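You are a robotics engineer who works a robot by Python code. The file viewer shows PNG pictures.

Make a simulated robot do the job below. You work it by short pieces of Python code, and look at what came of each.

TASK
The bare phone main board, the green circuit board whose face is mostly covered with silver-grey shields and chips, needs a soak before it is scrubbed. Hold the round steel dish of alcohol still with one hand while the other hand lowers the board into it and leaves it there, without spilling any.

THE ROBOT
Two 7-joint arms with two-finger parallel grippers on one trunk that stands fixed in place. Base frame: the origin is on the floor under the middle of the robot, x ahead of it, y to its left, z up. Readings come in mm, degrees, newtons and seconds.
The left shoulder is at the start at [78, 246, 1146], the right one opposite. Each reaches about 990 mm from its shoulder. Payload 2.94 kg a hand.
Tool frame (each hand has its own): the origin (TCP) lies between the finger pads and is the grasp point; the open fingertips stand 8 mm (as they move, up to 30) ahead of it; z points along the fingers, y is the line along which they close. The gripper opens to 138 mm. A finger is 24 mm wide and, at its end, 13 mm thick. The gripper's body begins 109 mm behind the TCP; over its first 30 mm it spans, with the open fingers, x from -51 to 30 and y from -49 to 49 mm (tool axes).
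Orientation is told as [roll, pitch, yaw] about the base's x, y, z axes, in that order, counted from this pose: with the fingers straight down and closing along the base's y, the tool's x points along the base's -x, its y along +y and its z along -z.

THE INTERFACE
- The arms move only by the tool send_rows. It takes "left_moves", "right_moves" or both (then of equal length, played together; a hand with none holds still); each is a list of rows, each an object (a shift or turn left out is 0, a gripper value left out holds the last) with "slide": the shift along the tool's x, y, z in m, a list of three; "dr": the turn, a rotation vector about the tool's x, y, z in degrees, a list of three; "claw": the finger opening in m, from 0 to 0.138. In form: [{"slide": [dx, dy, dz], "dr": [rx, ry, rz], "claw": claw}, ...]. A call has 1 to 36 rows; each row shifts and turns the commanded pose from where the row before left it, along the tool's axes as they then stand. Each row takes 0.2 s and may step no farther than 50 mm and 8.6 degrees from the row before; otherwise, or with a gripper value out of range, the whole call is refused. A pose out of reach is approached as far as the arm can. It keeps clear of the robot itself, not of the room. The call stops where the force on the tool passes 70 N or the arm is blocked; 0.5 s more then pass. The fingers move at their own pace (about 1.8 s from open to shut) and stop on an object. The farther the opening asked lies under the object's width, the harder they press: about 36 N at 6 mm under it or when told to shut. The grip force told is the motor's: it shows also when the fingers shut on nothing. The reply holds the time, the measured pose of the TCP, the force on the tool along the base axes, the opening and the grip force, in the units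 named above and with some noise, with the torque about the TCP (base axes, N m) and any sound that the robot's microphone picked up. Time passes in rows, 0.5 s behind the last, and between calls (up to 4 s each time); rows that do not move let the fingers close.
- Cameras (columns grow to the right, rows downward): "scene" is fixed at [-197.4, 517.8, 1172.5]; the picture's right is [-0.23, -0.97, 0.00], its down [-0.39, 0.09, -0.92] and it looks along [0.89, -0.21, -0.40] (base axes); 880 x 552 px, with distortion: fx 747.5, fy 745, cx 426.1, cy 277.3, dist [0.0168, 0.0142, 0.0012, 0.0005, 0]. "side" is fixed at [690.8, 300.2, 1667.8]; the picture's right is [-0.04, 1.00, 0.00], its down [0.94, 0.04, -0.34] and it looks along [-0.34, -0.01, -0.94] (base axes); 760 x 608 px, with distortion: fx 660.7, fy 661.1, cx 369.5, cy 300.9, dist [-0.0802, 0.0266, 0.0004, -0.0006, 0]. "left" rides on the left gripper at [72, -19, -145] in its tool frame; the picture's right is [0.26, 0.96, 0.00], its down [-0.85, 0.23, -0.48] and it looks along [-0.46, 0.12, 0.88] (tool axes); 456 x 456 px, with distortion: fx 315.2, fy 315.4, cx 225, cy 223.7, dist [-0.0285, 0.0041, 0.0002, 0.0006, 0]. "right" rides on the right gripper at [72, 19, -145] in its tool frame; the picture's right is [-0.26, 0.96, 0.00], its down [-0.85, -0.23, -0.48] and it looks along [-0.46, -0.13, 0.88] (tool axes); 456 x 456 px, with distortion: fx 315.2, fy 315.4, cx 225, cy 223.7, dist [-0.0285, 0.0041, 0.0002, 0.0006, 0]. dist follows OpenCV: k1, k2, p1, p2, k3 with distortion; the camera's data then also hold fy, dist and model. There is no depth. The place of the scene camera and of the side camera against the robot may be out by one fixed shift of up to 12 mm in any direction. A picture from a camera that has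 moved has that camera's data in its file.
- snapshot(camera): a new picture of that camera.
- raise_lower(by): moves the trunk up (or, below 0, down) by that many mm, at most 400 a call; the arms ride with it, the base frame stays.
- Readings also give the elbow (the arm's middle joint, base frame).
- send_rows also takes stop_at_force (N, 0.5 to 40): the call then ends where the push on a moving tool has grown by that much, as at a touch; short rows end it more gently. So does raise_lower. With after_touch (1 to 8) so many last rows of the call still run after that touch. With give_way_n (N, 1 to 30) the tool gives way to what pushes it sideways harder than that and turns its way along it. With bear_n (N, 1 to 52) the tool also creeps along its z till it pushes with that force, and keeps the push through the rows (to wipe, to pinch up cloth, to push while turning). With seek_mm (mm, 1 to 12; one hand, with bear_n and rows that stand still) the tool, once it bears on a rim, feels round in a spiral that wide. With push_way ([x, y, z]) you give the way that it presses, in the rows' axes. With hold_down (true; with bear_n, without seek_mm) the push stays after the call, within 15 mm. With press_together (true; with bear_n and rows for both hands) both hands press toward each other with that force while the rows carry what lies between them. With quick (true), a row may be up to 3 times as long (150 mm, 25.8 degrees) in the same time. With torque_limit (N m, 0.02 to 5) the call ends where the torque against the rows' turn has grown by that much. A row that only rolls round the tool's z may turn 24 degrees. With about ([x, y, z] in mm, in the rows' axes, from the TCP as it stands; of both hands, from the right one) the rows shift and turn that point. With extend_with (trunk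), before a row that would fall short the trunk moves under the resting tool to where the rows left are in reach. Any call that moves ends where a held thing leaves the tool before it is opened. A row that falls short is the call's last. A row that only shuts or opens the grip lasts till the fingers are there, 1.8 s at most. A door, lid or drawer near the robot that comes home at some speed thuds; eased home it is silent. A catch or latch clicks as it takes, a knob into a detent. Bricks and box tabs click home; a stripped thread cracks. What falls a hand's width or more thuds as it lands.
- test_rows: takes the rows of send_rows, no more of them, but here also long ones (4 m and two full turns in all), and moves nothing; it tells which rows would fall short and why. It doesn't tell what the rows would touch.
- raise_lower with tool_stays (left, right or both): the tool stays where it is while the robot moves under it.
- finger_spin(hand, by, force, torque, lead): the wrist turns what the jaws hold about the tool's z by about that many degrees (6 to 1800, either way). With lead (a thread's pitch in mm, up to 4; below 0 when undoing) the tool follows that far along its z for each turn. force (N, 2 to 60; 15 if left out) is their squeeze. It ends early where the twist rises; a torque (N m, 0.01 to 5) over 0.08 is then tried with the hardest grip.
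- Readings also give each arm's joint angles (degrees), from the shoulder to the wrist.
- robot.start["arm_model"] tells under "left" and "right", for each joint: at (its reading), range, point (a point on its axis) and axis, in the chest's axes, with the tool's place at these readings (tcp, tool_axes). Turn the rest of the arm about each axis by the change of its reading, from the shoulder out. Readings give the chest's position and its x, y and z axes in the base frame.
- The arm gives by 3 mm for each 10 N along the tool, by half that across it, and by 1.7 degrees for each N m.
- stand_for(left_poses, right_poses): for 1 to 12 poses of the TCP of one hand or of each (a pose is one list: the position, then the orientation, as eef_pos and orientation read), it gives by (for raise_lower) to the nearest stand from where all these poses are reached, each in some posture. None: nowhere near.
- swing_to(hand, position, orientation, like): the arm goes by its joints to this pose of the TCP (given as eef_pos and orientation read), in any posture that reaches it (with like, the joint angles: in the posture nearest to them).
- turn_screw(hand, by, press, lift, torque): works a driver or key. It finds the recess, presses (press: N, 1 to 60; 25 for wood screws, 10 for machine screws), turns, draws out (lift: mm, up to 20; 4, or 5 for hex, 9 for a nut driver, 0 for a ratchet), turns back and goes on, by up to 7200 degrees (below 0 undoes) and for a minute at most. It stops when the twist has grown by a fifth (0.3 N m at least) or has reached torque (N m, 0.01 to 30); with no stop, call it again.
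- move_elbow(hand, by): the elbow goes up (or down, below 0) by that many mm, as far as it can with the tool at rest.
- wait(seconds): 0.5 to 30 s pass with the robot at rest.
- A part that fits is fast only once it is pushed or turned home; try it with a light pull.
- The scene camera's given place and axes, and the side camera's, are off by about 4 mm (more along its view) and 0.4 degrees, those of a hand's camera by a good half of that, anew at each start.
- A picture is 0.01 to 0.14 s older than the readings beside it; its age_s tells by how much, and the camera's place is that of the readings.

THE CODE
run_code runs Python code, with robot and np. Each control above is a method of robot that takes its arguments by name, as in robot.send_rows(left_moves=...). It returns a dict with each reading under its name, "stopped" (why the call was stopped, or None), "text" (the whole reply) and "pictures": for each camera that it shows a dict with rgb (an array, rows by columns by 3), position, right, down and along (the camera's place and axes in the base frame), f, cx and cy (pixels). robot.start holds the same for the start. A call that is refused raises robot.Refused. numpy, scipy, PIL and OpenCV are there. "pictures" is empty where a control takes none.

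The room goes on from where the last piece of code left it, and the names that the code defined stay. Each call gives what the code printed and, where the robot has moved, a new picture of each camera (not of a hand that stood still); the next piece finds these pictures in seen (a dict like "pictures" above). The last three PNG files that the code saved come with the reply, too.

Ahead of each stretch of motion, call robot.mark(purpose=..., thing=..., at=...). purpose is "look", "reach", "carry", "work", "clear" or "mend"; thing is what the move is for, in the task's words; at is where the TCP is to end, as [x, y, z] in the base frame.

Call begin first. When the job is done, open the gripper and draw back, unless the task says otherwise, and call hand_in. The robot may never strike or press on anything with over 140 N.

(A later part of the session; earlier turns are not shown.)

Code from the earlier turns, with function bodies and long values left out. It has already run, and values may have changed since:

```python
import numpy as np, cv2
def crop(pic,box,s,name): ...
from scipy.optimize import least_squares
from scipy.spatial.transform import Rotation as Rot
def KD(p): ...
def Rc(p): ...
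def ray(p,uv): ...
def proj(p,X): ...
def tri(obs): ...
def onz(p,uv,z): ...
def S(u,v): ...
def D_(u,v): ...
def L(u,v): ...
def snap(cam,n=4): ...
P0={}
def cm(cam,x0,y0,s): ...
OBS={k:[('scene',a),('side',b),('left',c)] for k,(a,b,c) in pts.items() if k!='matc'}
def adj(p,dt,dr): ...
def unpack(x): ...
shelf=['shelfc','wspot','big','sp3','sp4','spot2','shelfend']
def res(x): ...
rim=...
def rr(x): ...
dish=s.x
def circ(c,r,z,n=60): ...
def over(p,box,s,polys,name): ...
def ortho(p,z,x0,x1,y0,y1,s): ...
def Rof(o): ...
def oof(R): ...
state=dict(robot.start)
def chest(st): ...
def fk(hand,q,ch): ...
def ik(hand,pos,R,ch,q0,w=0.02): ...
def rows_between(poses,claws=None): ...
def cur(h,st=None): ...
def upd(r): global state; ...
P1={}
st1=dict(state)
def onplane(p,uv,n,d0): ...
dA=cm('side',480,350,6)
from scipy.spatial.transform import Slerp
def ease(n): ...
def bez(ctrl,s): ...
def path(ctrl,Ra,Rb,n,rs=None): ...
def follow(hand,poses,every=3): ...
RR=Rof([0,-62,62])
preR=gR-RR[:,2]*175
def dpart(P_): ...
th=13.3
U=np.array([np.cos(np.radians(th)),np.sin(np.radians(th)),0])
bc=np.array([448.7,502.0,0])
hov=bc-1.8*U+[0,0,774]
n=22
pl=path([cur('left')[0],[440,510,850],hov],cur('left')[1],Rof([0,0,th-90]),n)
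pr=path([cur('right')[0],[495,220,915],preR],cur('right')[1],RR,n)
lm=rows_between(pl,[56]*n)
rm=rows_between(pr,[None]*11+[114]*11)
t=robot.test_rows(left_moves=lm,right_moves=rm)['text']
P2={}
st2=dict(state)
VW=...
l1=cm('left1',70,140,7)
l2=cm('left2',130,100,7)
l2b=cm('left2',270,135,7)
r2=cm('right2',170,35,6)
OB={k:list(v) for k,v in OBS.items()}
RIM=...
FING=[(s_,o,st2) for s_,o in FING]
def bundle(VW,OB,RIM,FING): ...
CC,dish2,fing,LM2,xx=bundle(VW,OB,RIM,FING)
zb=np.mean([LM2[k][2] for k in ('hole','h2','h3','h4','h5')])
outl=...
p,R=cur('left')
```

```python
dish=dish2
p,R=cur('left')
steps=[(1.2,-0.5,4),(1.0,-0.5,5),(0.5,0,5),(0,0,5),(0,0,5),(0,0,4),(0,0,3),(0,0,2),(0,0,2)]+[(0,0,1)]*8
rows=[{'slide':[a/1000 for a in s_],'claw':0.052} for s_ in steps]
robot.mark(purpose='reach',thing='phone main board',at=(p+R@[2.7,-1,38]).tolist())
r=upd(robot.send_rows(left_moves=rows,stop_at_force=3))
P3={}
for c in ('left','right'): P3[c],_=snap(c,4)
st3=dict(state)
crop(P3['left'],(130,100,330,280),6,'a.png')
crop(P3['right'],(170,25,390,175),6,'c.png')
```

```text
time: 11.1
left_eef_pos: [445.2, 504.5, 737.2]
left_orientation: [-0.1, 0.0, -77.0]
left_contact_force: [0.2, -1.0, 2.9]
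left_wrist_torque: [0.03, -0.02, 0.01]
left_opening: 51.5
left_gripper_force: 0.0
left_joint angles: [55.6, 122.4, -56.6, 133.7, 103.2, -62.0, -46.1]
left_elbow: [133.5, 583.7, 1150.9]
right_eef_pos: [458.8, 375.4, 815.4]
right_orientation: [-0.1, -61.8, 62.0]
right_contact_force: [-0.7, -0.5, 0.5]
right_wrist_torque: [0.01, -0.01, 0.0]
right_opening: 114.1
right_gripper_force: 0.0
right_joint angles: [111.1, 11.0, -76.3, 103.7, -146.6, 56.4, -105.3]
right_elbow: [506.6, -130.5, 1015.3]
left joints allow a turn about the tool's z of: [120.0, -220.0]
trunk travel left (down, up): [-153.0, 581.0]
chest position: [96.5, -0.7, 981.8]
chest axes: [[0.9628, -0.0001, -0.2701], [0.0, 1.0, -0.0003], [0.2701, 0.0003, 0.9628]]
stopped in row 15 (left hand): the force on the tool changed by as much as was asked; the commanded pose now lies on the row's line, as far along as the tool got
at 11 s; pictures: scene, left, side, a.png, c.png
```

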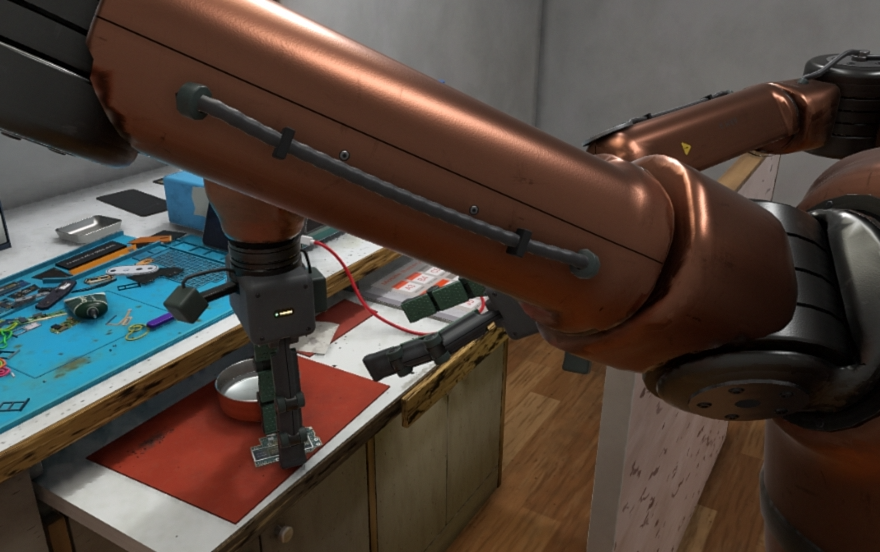

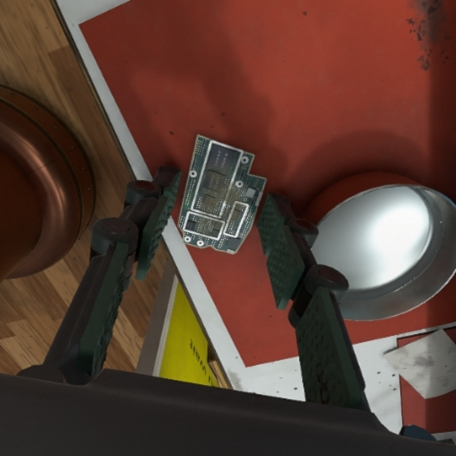

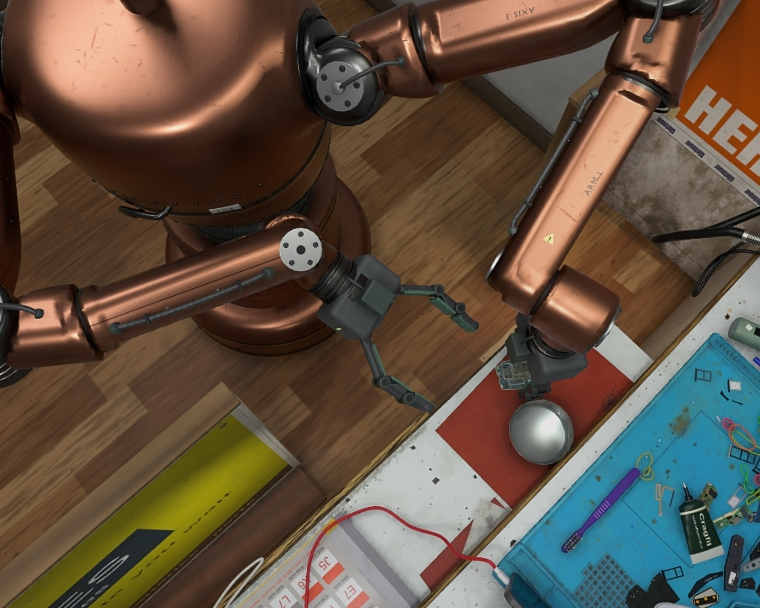

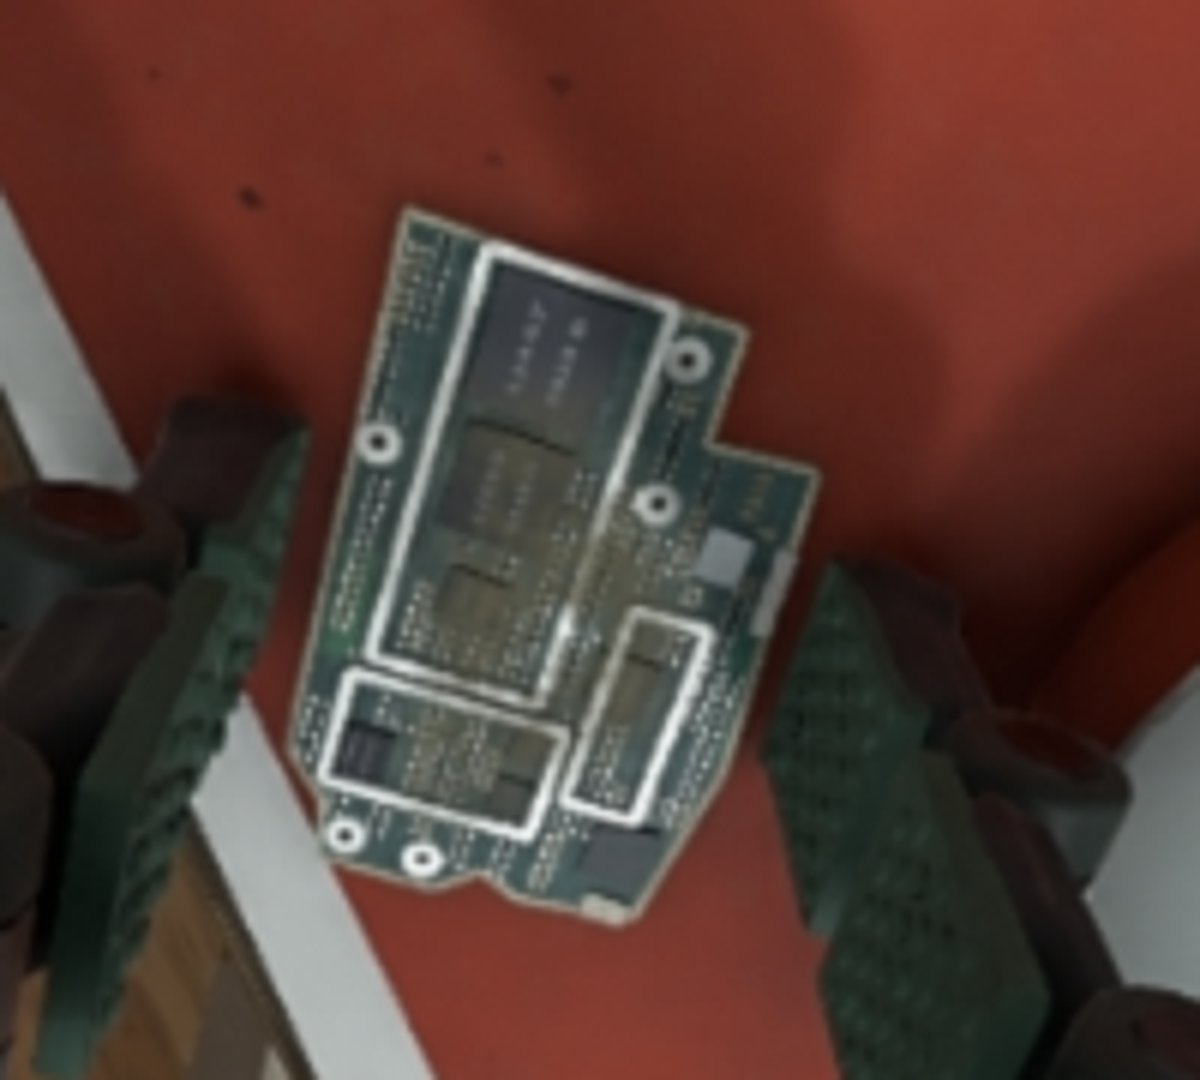

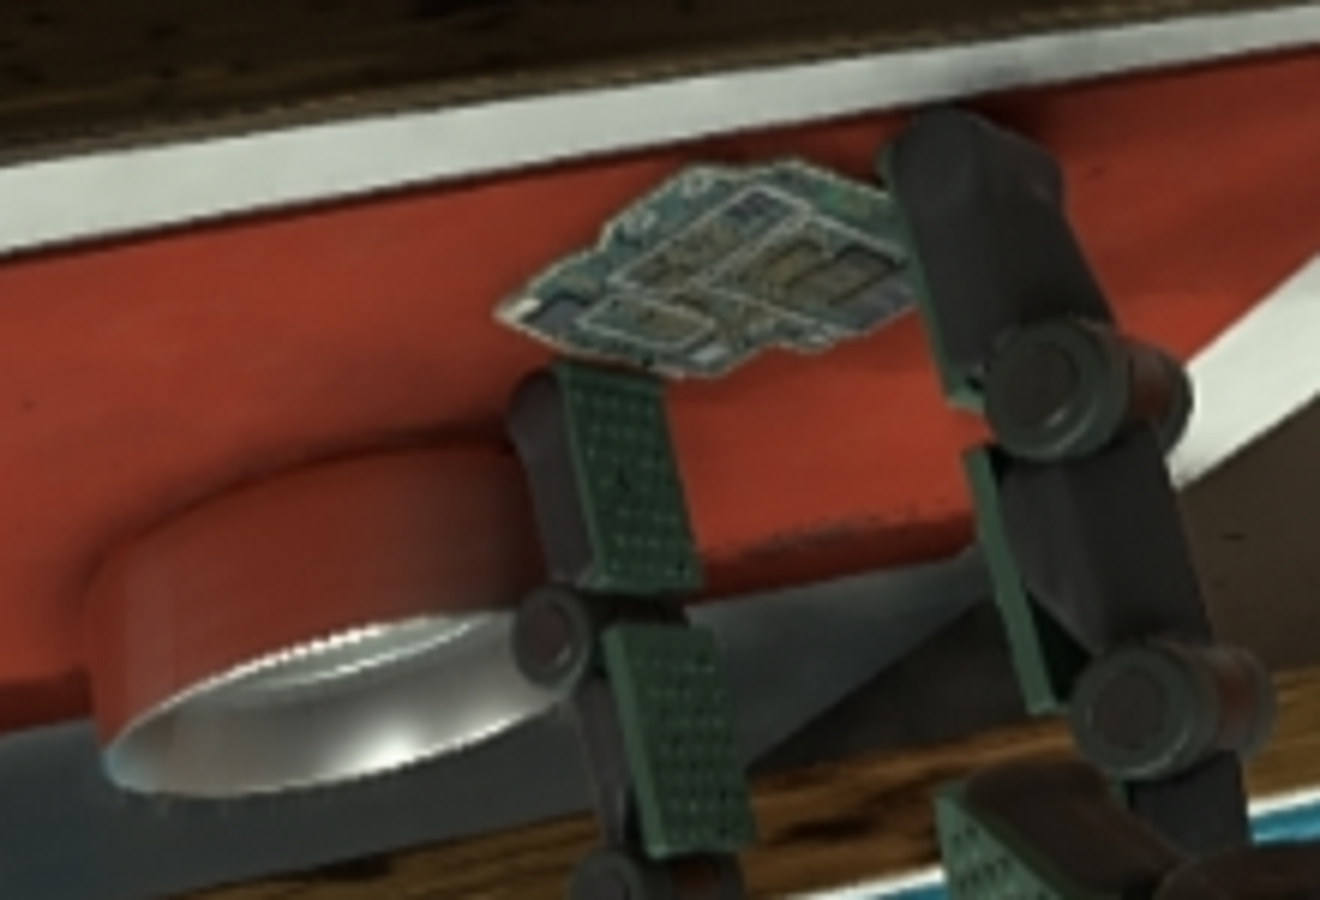

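```python
robot.mark(purpose='reach',thing='phone main board',at=list(state['left_eef_pos']))
r=upd(robot.send_rows(left_moves=[{'claw':0.041},{}]))
P4={}
for c in ('left','right'): P4[c],_=snap(c,4)
st4=dict(state)
crop(P4['left'],(130,100,330,280),6,'a.png')
crop(P4['right'],(170,25,390,175),6,'c.png')
```

```text
time: 12.0
left_eef_pos: [445.3, 504.7, 737.5]
left_orientation: [0.1, -0.2, -76.6]
left_contact_force: [0.5, 1.8, 1.7]
left_mean force: [0.64, 0.33, 2.13]
left_wrist_torque: [0.0, 0.03, 0.01]
left_opening: 45.0
left_gripper_force: 17.6
left_joint angles: [55.6, 122.5, -56.6, 133.7, 103.2, -61.9, -45.6]
left_elbow: [129.8, 581.4, 1150.1]
right_eef_pos: [458.9, 375.6, 815.4]
right_orientation: [-0.2, -61.8, 62.0]
right_contact_force: [-0.2, 0.3, -1.2]
right_mean force: [0.08, 0.11, 0.2]
right_wrist_torque: [0.0, -0.01, 0.01]
right_opening: 114.1
right_gripper_force: 0.0
right_joint angles: [111.1, 11.0, -76.3, 103.7, -146.6, 56.4, -105.3]
right_elbow: [506.6, -130.5, 1015.3]
left joints allow a turn about the tool's z of: [120.0, -220.0]
trunk travel left (down, up): [-153.0, 581.0]
chest position: [96.6, -0.5, 981.8]
chest axes: [[0.9628, -0.0001, -0.2701], [0.0, 1.0, -0.0005], [0.2701, 0.0005, 0.9628]]
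at 12 s; pictures: scene, left, side, a.png, c.png
```

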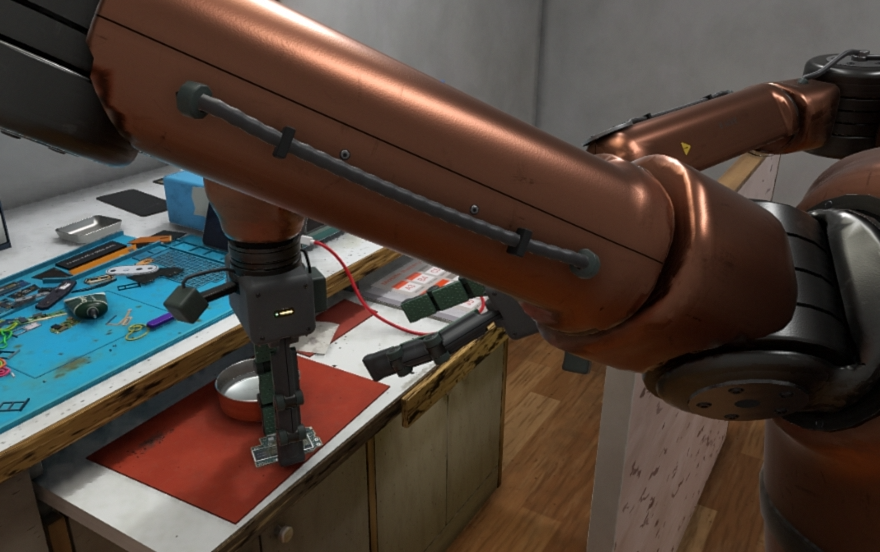

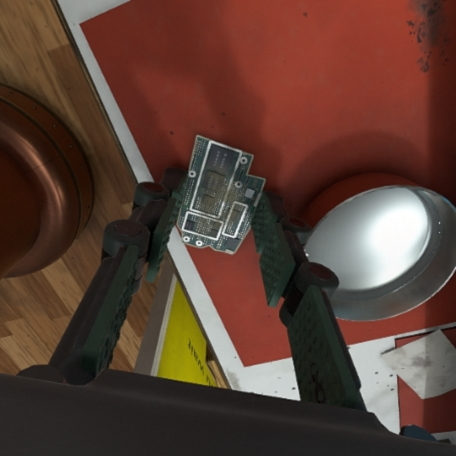

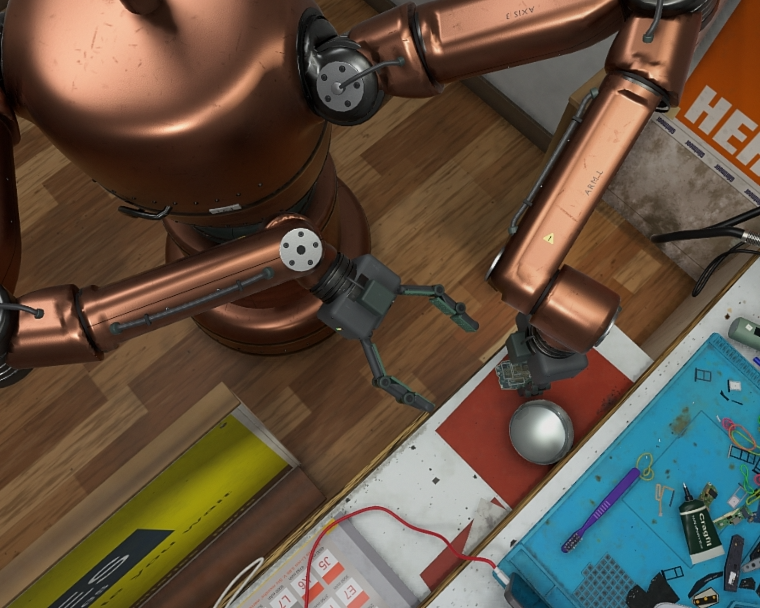

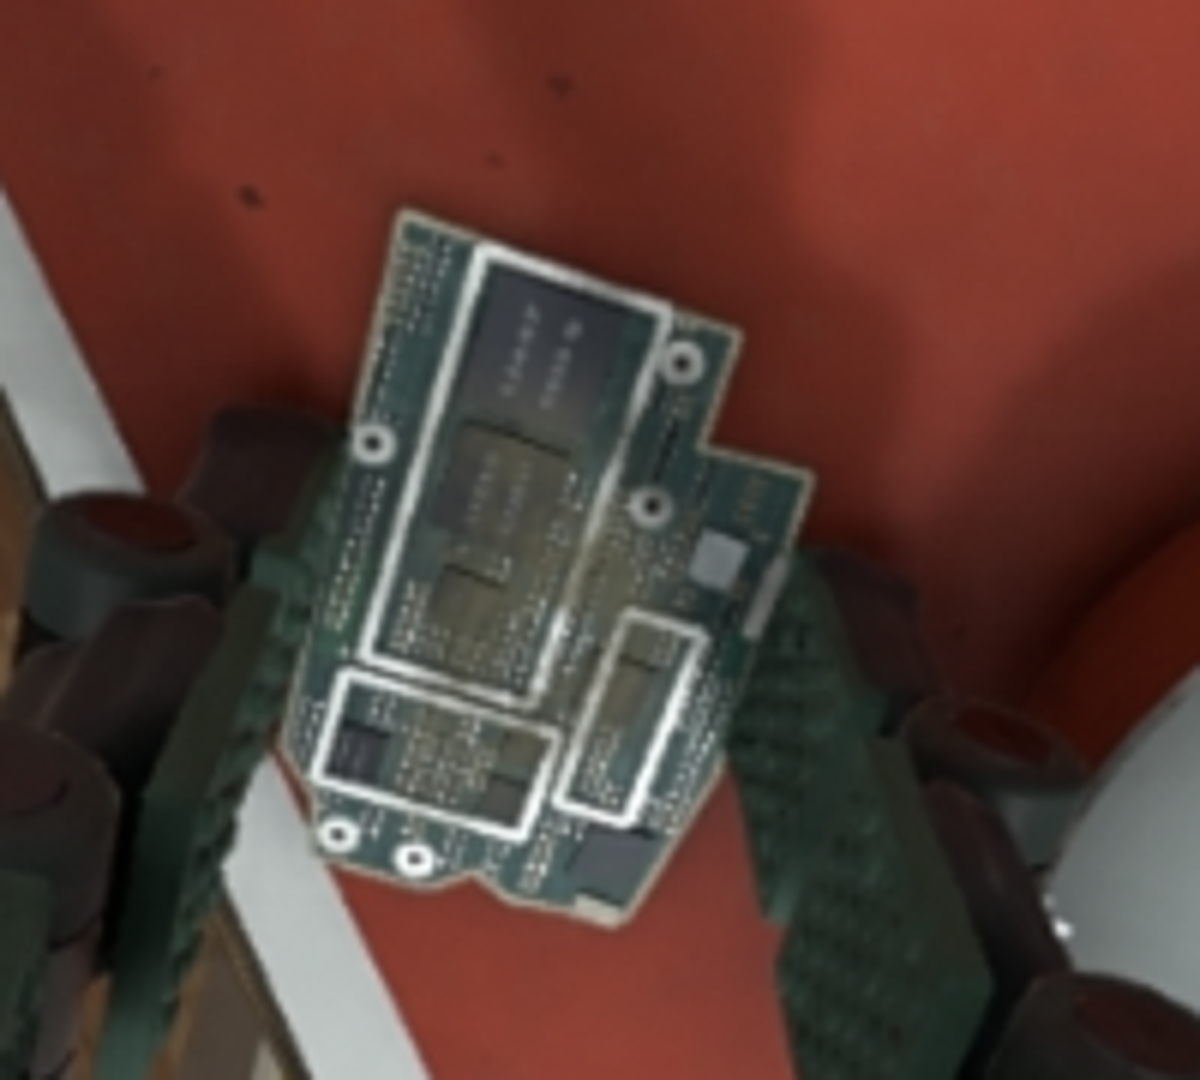

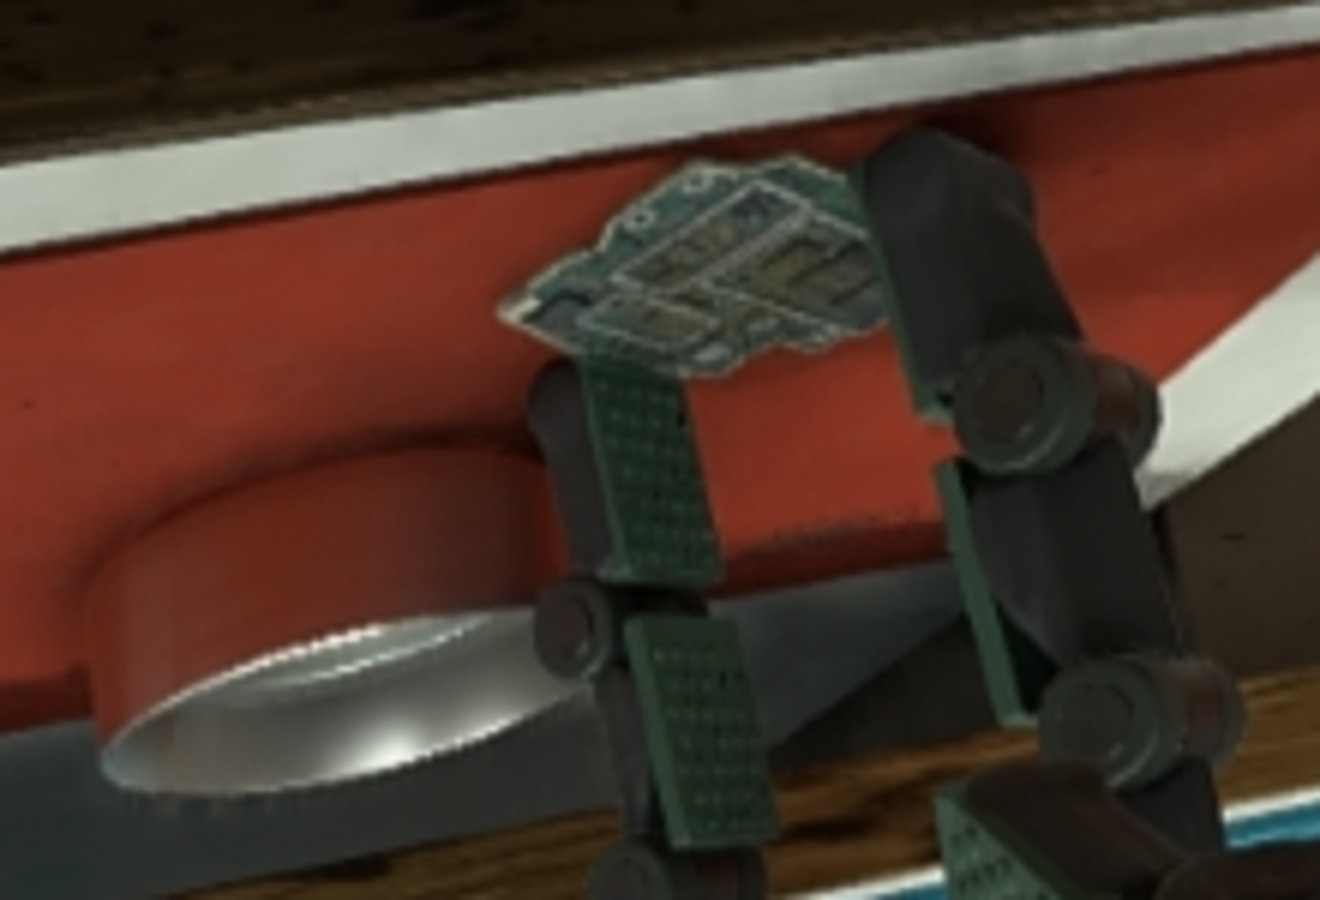

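```python
# desk edge with refined cameras
zt=LM2['brown'][2]; print('desk top',zt)
for uv in ((1160,0),(600,580),(60,1140)): 
    e=onz(CC['side'],dA(*uv)[1],zt); print('top edge',e,(e[0]+e[1]-dish[0]-dish[1])/2**.5)
N_=np.array([1,1,0])/2**.5
for a in ((0,1012),(500,895),(0,868),(500,765)): print('right cam edge',onplane(CC['right2'],r2(*a)[1],N_,N_[:2]@dish[:2]+46))
def box(x0,x1,y0,y1,z0,z1,s=4):
    g=[np.linspace(a,b,max(2,int(abs(b-a)/s)+1)) for a,b in((x0,x1),(y0,y1),(z0,z1))]
    G=np.stack(np.meshgrid(*g,indexing='ij'),-1); m=np.ones(G.shape[:3],bool); m[1:-1,1:-1,1:-1]=False; return G[m]
def handpts(w,side,board=False):
    dy=49-(138-w)/2; tip=7.7+np.sqrt(64.7**2-dy**2)-42.3; Q=[]
    for s_ in(-1,1):
        F=[box(-12,12,w/2,w/2+13.5,tip-14,tip),box(-12,12,w/2,w/2+18,tip-30,tip-14),box(-14,14,w/2,w/2+21.5,tip-45,tip-31),box(-12,12,w/2,w/2+20,tip-69,tip-45),box(-14,14,w/2,w/2+22.5,tip-85,tip-69)]
        for t in np.linspace(0,1,10): F.append(box(-12,12,-12,8,0,1)+[0,(w/2+15)*(1-t)+35*t,(tip-77)*(1-t)-112*t])
        Q.append(np.vstack(F)*[1,s_,1])
    Q+=[box(-30,30,-49,49,-180,-109,7),box(-52,-30,-22,22,-180,-130,7),box(55,100,side*19-22,side*19+22,-185,-135,7),box(-45,45,-45,45,-300,-180,10)]
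    if board: Q.append(box(-37,34,-22.5,22.5,27,30))
    return np.vstack(Q)
from scipy.spatial import cKDTree
def world(pose,Q): return pose[0]+Q@pose[1].T
def ddesk(W):
    a=46-(W[:,:2]-dish[:2])@N_[:2]; return np.hypot(np.maximum(a,0),np.maximum(np.maximum(W[:,2]-zt-4,752-W[:,2]),0)).min()
def ddish(W):
    return np.hypot(np.linalg.norm(W[:,:2]-dish[:2],axis=1)-46,np.maximum(W[:,2]-dish[2],0)).min()
RL=Rof([0,0,-168]); p,R=cur('left')
hovD=np.array([dish[0],dish[1],818.])-2*N_
n=28
def seg(t,a,b): x=np.clip((t-a)/(b-a),0,1); return x*x*(3-2*x)
sl=Slerp([0,1],Rot.from_matrix([R,RL]))
pl=[(bez([p,p+[0,0,75],p+[0,0,100],hovD],seg(t,0,.8)),sl(seg(t,.15,.82)).as_matrix()) for t in np.linspace(0,1,n+1)]
gR=np.array([dish[0],dish[1],728])-RR[:,2]*13
pR,RR0=cur('right'); slr=Slerp([0,1],Rot.from_matrix([RR0,RR]))
pr=[(bez([pR,gR],seg(t,.42,1)),slr(seg(t,.42,1)).as_matrix()) for t in np.linspace(0,1,n+1)]
HL=handpts(45,-1,True); HR=handpts(114,1)
for i in range(0,n+1):
    A=world(pl[i],HL);B=world(pr[i],HR)
    print(i,pl[i][0].round(),round(cKDTree(A).query(B)[0].min()),'desk',round(ddesk(A)),round(ddesk(B)),'dish',round(ddish(A)),round(ddish(B)),round(B[:,2].min()))
B=world((gR,RR),handpts(92,1))
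for z in (800,780,760,745,738.5):
    A=world((np.array([dish[0],dish[1],z]),RL),handpts(49,-1,True)); print(z,cKDTree(A).query(B)[0].min(),ddesk(A))
lm=rows_between(pl); rm=rows_between(pr)
print(max(np.linalg.norm(r['slide']) for r in lm+rm),max(np.linalg.norm(r['dr']) for r in lm+rm))
print(robot.test_rows(left_moves=lm,right_moves=rm)['text'])
```

```text
desk top 777.7731276720676
top edge [423.82 708.87 777.77] 49.005437813122434
top edge [563.16 565.92 777.77] 46.46125401291924
top edge [685.91 442.74 777.77] 46.14832128915552
right cam edge [622.84 505.59 779.41]
right cam edge [550.59 577.85 777.59]
right cam edge [618.44 509.99 752.21]
right cam edge [546.11 582.32 751.83]
0 [445. 505. 738.] 47 desk 80 170 dish 5 136 791
1 [445. 505. 739.] 48 desk 80 170 dish 6 136 791
2 [445. 505. 742.] 50 desk 80 170 dish 8 136 791
3 [445. 505. 748.] 54 desk 81 170 dish 8 136 791
4 [445. 505. 755.] 53 desk 81 170 dish 9 136 791
5 [445. 505. 764.] 53 desk 81 170 dish 13 136 791
6 [446. 505. 773.] 54 desk 81 170 dish 14 136 791
7 [446. 505. 782.] 57 desk 82 170 dish 19 136 791
8 [448. 505. 790.] 61 desk 83 170 dish 26 136 791
9 [449. 506. 799.] 61 desk 83 170 dish 33 136 791
10 [452. 506. 806.] 60 desk 80 170 dish 40 136 791
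11 [456. 507. 812.] 60 desk 76 170 dish 46 136 791
12 [461. 508. 817.] 63 desk 73 170 dish 51 136 791
13 [467. 509. 821.] 64 desk 69 167 dish 55 133 790
14 [474. 511. 823.] 62 desk 65 162 dish 57 127 787
15 [483. 513. 824.] 58 desk 60 153 dish 58 119 783
16 [492. 515. 824.] 55 desk 52 143 dish 58 108 777
17 [502. 517. 824.] 51 desk 42 130 dish 58 95 771
18 [512. 519. 823.] 47 desk 32 117 dish 56 82 764
19 [521. 521. 821.] 44 desk 24 103 dish 55 68 757
20 [528. 522. 820.] 42 desk 17 89 dish 54 54 749
21 [533. 523. 819.] 41 desk 12 75 dish 53 40 742
22 [536. 524. 818.] 40 desk 10 62 dish 52 29 734
23 [536. 524. 818.] 39 desk 10 50 dish 52 20 728
24 [536. 524. 818.] 38 desk 10 39 dish 52 14 722
25 [536. 524. 818.] 37 desk 10 30 dish 52 11 717
26 [536. 524. 818.] 37 desk 10 25 dish 52 11 713
27 [536. 524. 818.] 37 desk 10 23 dish 52 11 710
28 [536. 524. 818.] 37 desk 10 22 dish 52 11 709
800 18.775616740384066 5.230822402017473
780 5.12407367717919 5.230822402017473
760 3.4703617002835205 9.205216438072782
745 3.4374842176886062 8.956573995121476
738.5 5.509223363571292 8.660577403057808
0.016351710790294377 7.300679920725067
every row is in reach
at 12 s; pictures: scene, side
```

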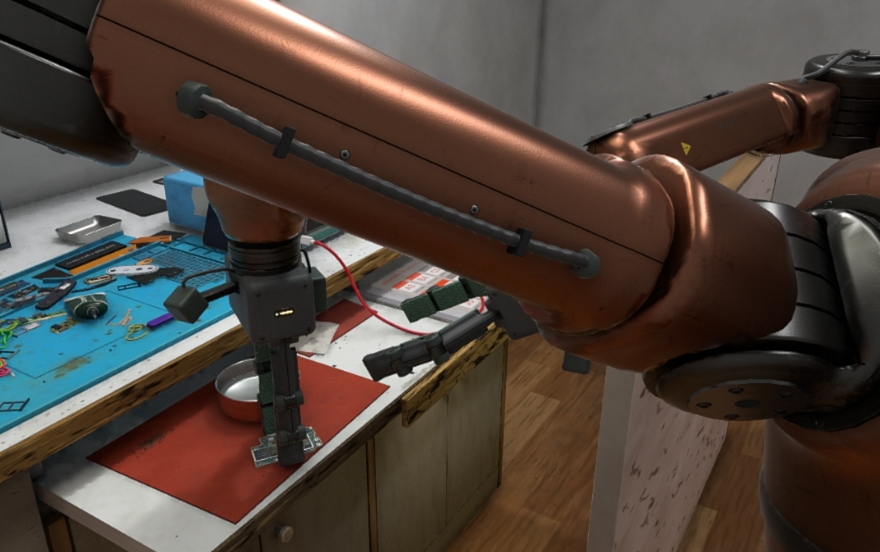

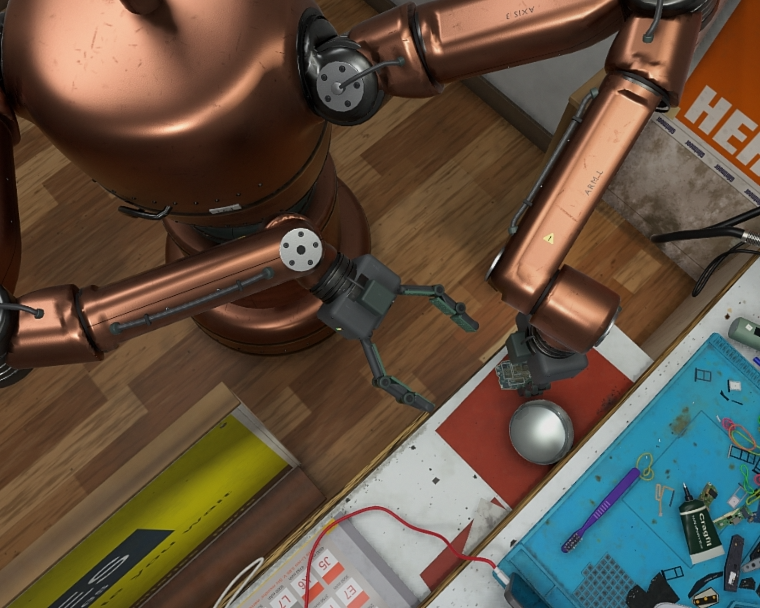

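```python
robot.mark(purpose='carry',thing='phone main board',at=hovD.tolist())
r=upd(robot.send_rows(left_moves=lm,right_moves=rm))
P5={}
for c in ('left','right','scene','side'): P5[c],_=snap(c,4)
st5=dict(state); print(hovD,gR)
crop(P5['left'],(110,70,330,280),6,'a.png')
crop(P5['right'],(60,110,420,320),4,'b.png')
crop(P5['scene'],(170,280,380,460),6,'c.png')
```

```text
time: 18.8
left_eef_pos: [534.9, 525.1, 817.4]
left_orientation: [-0.4, -0.2, -167.9]
left_contact_force: [0.5, 0.1, -0.2]
left_wrist_torque: [-0.01, -0.02, 0.01]
left_opening: 45.0
left_gripper_force: 17.5
left_joint angles: [64.1, 109.8, -46.2, 115.6, 107.3, -84.3, -140.2]
left_elbow: [185.3, 595.3, 1100.2]
right_eef_pos: [531.6, 515.1, 735.7]
right_orientation: [-0.1, -61.8, 62.0]
right_contact_force: [0.2, -0.3, 0.7]
right_wrist_torque: [0.01, 0.01, 0.01]
right_opening: 114.1
right_gripper_force: 0.1
right_joint angles: [110.1, -10.0, -82.2, 59.8, -141.8, 33.7, -117.5]
right_elbow: [443.8, -16.6, 967.7]
left joints allow a turn about the tool's z of: [30.0, -310.0]
right joints allow a turn about the tool's z of: [340.0, -130.0]
trunk travel left (down, up): [-153.0, 581.0]
chest position: [96.6, -0.4, 981.8]
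chest axes: [[0.9628, -0.0002, -0.2702], [0.0, 1.0, -0.0007], [0.2702, 0.0006, 0.9628]]
[536.47 524.08 818.  ] [532.5  515.36 734.1 ]
at 19 s; pictures: scene, right, left, side, a.png, b.png, c.png
```

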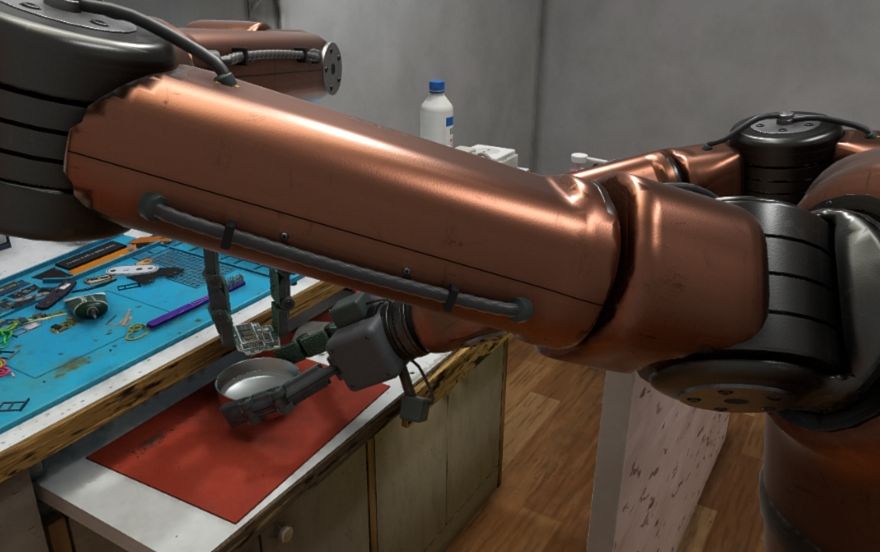

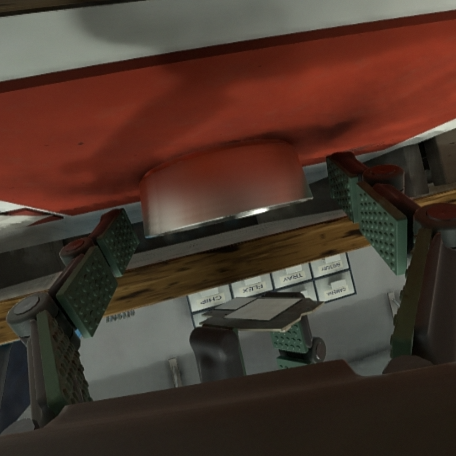

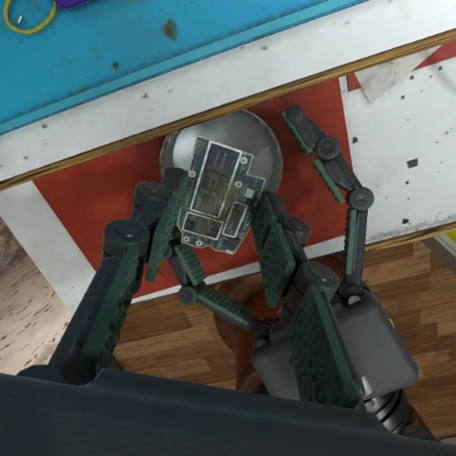

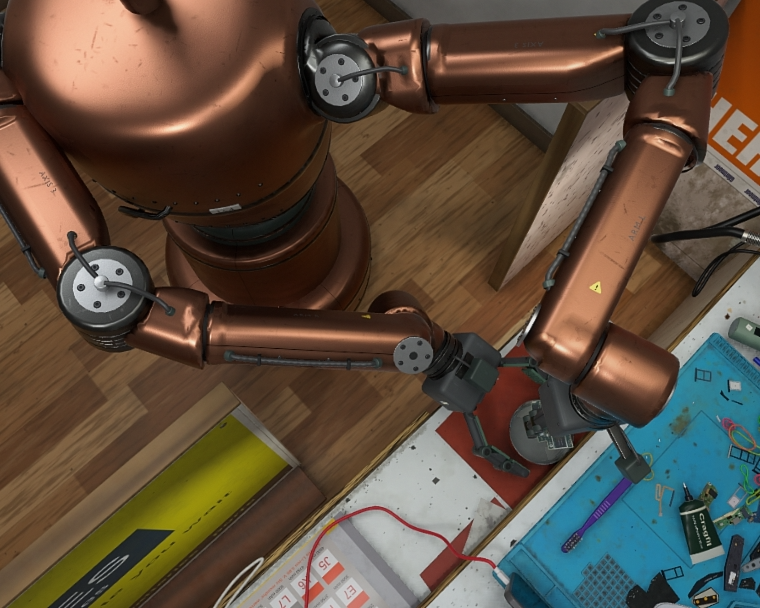

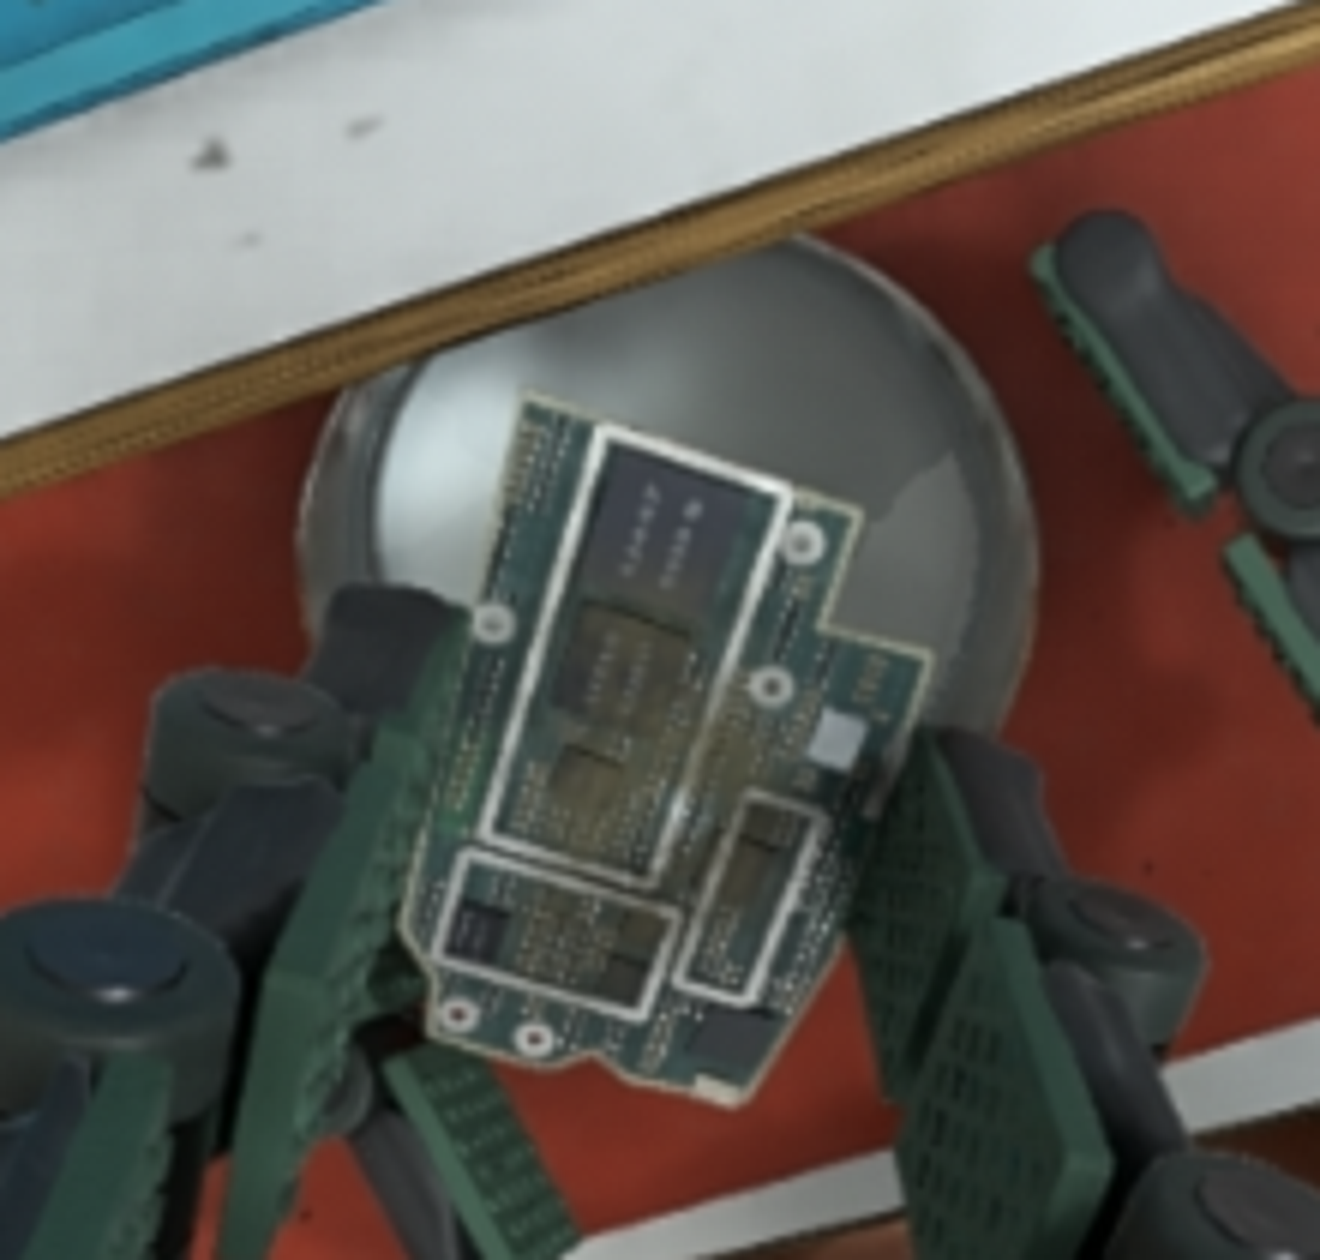

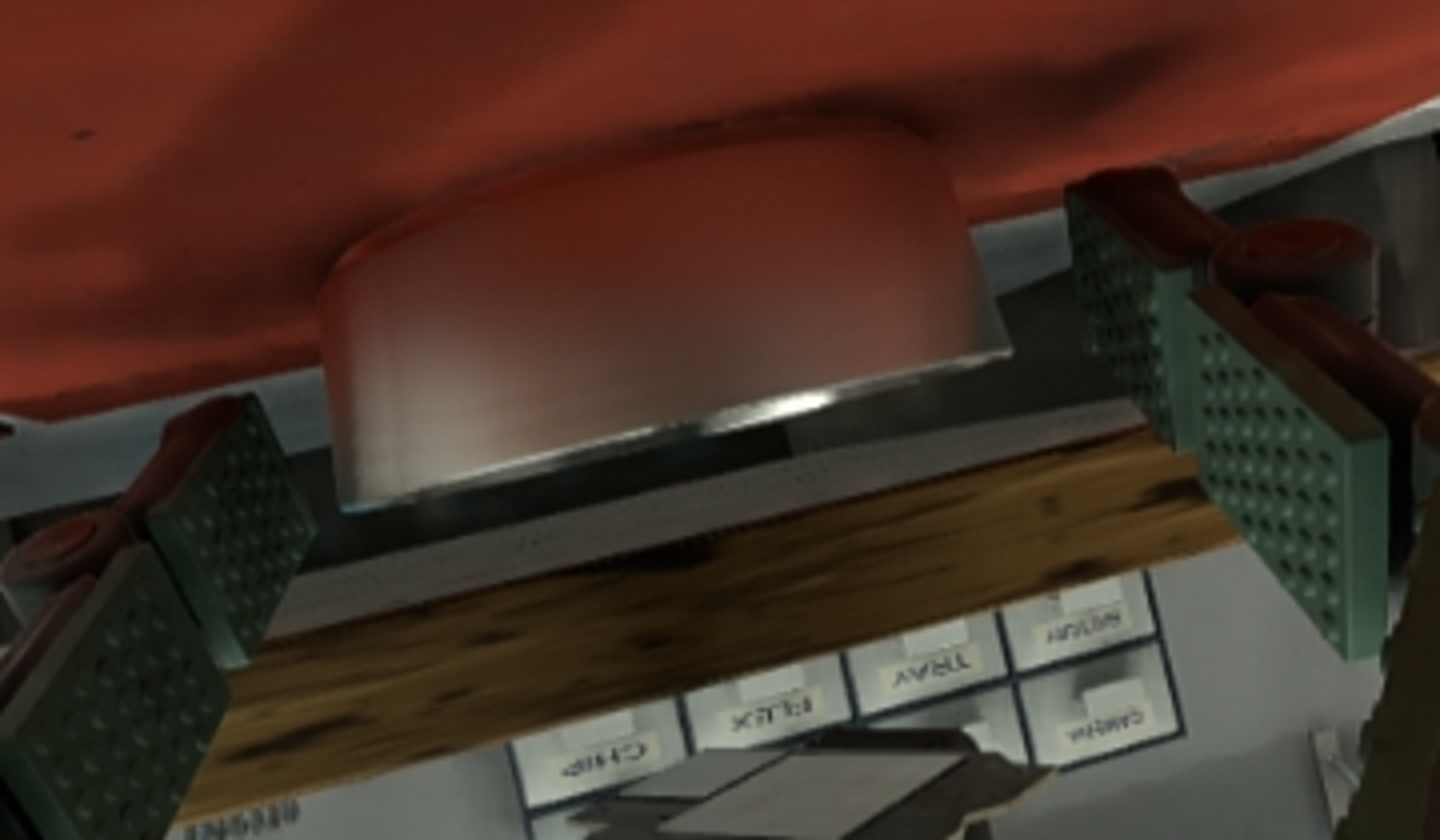

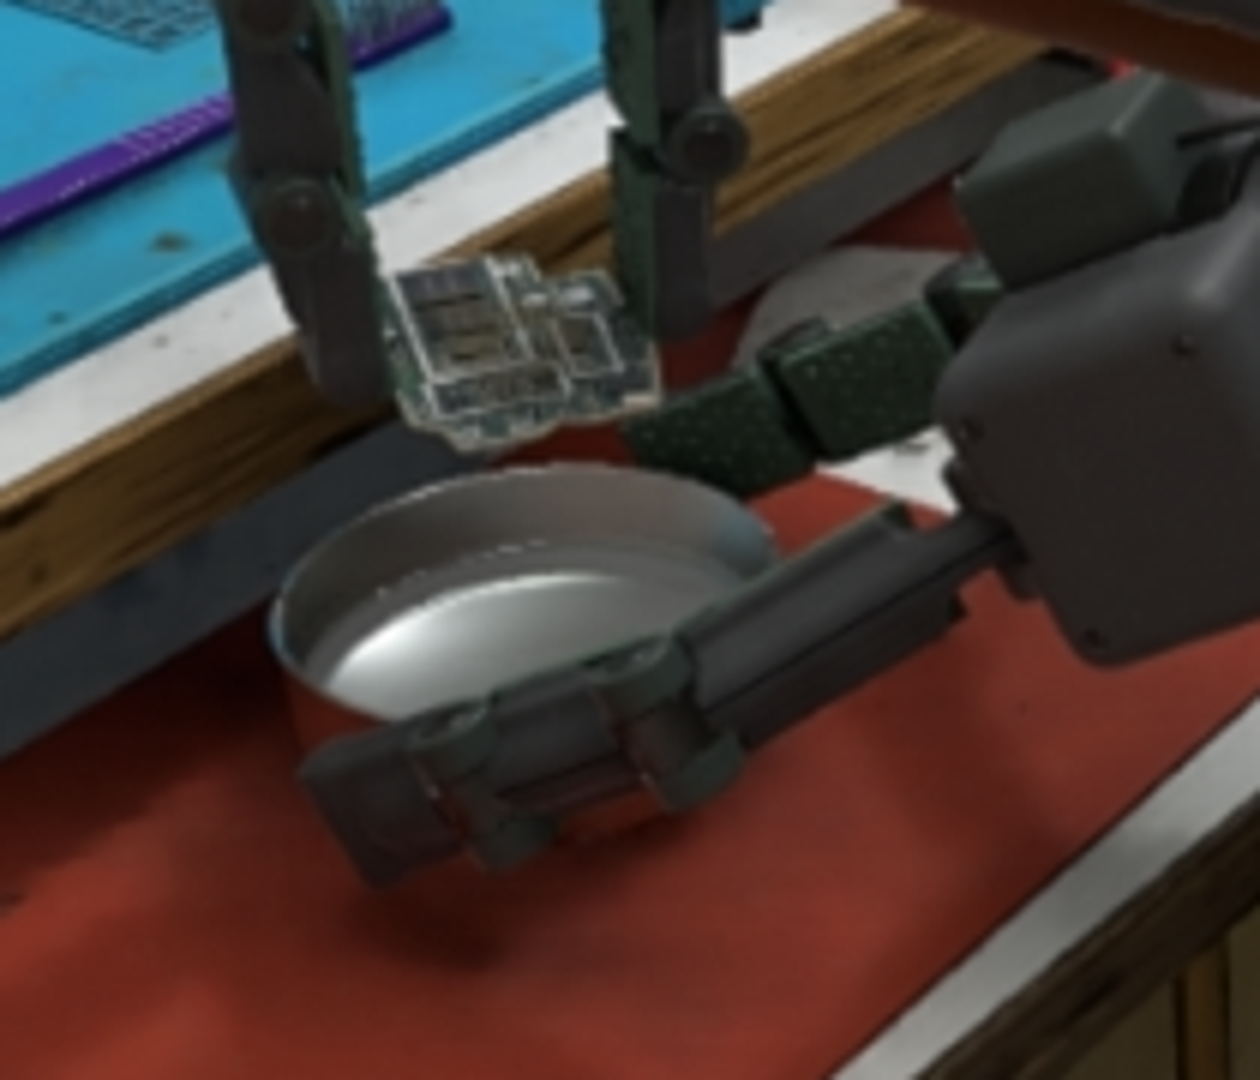

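```python
def mount(p,hand):
    m=xx[3:9] if hand=='left' else xx[9:15]; M=Rc(p).T; return adj(p,M@m[:3],M@m[3:])
cr=mount(P5['right'],'right'); cl=mount(P5['left'],'left')
r5=cm('r',60,110,4); l5=cm('l',110,70,6)
p,R=cur('right')
for sy,a in ((-1,(252,393)),(-1,(318,528)),(1,(1066,188)),(1,(1078,345))):
    print(sy,(onplane(cr,r5(*a)[1],R[:,2],R[:,2]@p+17.8)-p)@R)
print('dish(fit) in right tool',(dish[:3]-p)@R)
o,d1=ray(cr,r5(342,508)[1]); _,d2=ray(cr,r5(1012,351)[1]); ang=np.arccos(d1@d2)/2; m=(d1+d2)/np.linalg.norm(d1+d2)
cD=o+m*46.4/np.sin(ang); print('dish by right cam',cD,(cD-p)@R)
pl_,Rl=cur('left')
rimL=[(335,405),(305,485),(298,545),(308,620),(810,240),(900,292),(975,375),(1025,480),(1038,570),(1025,660),(1003,725)]
def fitc(cam,uvs,z):
    Q=np.array([onz(cam,uv,z) for uv in uvs]); s=least_squares(lambda x:np.linalg.norm(Q[:,:2]-x[:2],axis=1)-x[2],[538,525,46]); return s.x,s.fun
x,f=fitc(cl,[l5(*a)[1] for a in rimL],dish[2]); print('dish by left cam',x,f,(np.r_[x[:2],dish[2]]-pl_)@Rl)
ob=np.array([(onplane(cl,l5(*a)[1],Rl[:,2],Rl[:,2]@pl_+29)-pl_)@Rl for a in ((522,390),(864,510),(934,650),(738,1108),(428,1035),(398,925))]); print(ob,cv2.minEnclosingCircle(ob[:,:2].astype(np.float32)))
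print('right finger top corner by left cam',(onz(cl,l5(1030,262)[1],737.5)-p)@R)
for a in ((0,438),(660,218),(1310,0)): e=onz(cl,l5(*a)[1],zt); print('desk edge',(e[:2]-pl_[:2])@N_[:2])
```

```text
-1 [ 12.32 -58.59  17.8 ]
-1 [-11.27 -58.18  17.8 ]
1 [11.82 57.48 17.8 ]
1 [-11.26  56.51  17.8 ]
dish(fit) in right tool [-6.05 -0.65 10.52]
dish by right cam [538.44 526.23 735.74] [-6.2  -0.79 11.48]
dish by left cam [536.   523.1   45.95] [ 0.3   0.33  0.11 -0.67 -0.05 -0.02 -0.24 -0.06  0.06 -0.06  0.29] [ 0.94  2.75 81.32]
[[ 33.81 -19.27  29.  ]
 [ 31.27  14.17  29.  ]
 [ 19.83  24.93  29.  ]
 [-36.43  21.03  29.  ]
 [-36.   -13.92  29.  ]
 [-23.55 -19.62  29.  ]] ((-1.3119049072265625, 0.8802909851074219), 40.48999786376953)
right finger top corner by left cam [-10.5  -57.48  15.87]
desk edge 48.34943500604083
desk edge 47.851130671059416
desk edge 47.94517388480717
at 19 s; pictures: none, as the robot has not moved
```

```python
robot.mark(purpose='work',thing='round steel dish of alcohol',at=list(state['right_eef_pos']))
r=upd(robot.send_rows(right_moves=[{'claw':c/1000} for c in (106,99.5,96,92.7,89.4)]+[{},{}]))
P6={}
for c in ('left','right','scene'): P6[c],_=snap(c,4)
st6=dict(state)
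for Pp,st in ((P0,robot.start),(P1,st1),(P2,st2),(P3,st3),(P4,st4),(P5,st5),(P6,st6)):
    p,R=cur('left',st); print(R.T@(Pp['left']['position']-p),(Rc(Pp['left'])@R)[2]*100)
crop(P6['left'],(110,70,330,280),6,'a.png')
crop(P6['right'],(60,110,420,370),4,'b.png')
crop(P6['scene'],(170,280,380,460),6,'c.png')
```

```text
time: 21.0
left_eef_pos: [535.4, 524.7, 817.5]
left_orientation: [-0.4, -0.2, -167.9]
left_contact_force: [0.7, -0.2, -0.4]
left_mean force: [0.01, -0.03, -0.17]
left_wrist_torque: [-0.03, 0.02, 0.0]
left_opening: 45.0
left_gripper_force: 17.0
left_joint angles: [64.1, 109.7, -46.2, 115.5, 107.3, -84.4, -140.1]
left_elbow: [187.1, 598.1, 1100.2]
right_eef_pos: [531.8, 515.2, 735.5]
right_orientation: [0.2, -62.1, 61.7]
right_contact_force: [0.1, -0.9, -0.8]
right_mean force: [0.1, -0.32, -0.01]
right_wrist_torque: [-0.02, 0.01, 0.0]
right_opening: 90.2
right_gripper_force: 0.9
right_joint angles: [109.9, -9.9, -82.1, 60.0, -142.5, 33.6, -117.0]
right_elbow: [443.2, -18.1, 962.7]
right joints allow a turn about the tool's z of: [340.0, -130.0]
trunk travel left (down, up): [-153.0, 581.0]
chest position: [96.7, -0.4, 981.8]
chest axes: [[0.9628, -0.0002, -0.2703], [0.0001, 1.0, -0.0007], [0.2703, 0.0006, 0.9628]]
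[  70.3  -21.  -146.2] [-45.92  12.43  87.96]
[  72.26  -18.9  -146.37] [-46.01  12.49  87.9 ]
[  71.25  -20.93 -146.09] [-45.9   12.41  87.97]
[  72.08  -19.94 -145.47] [-46.12  12.57  87.84]
[  71.89  -19.71 -145.09] [-45.75  12.35  88.06]
[  71.86  -18.03 -146.13] [-45.77  12.64  88.01]
[  71.74  -18.87 -145.82] [-45.92  12.68  87.93]
at 21 s; pictures: scene, right, side, a.png, b.png, c.png
```

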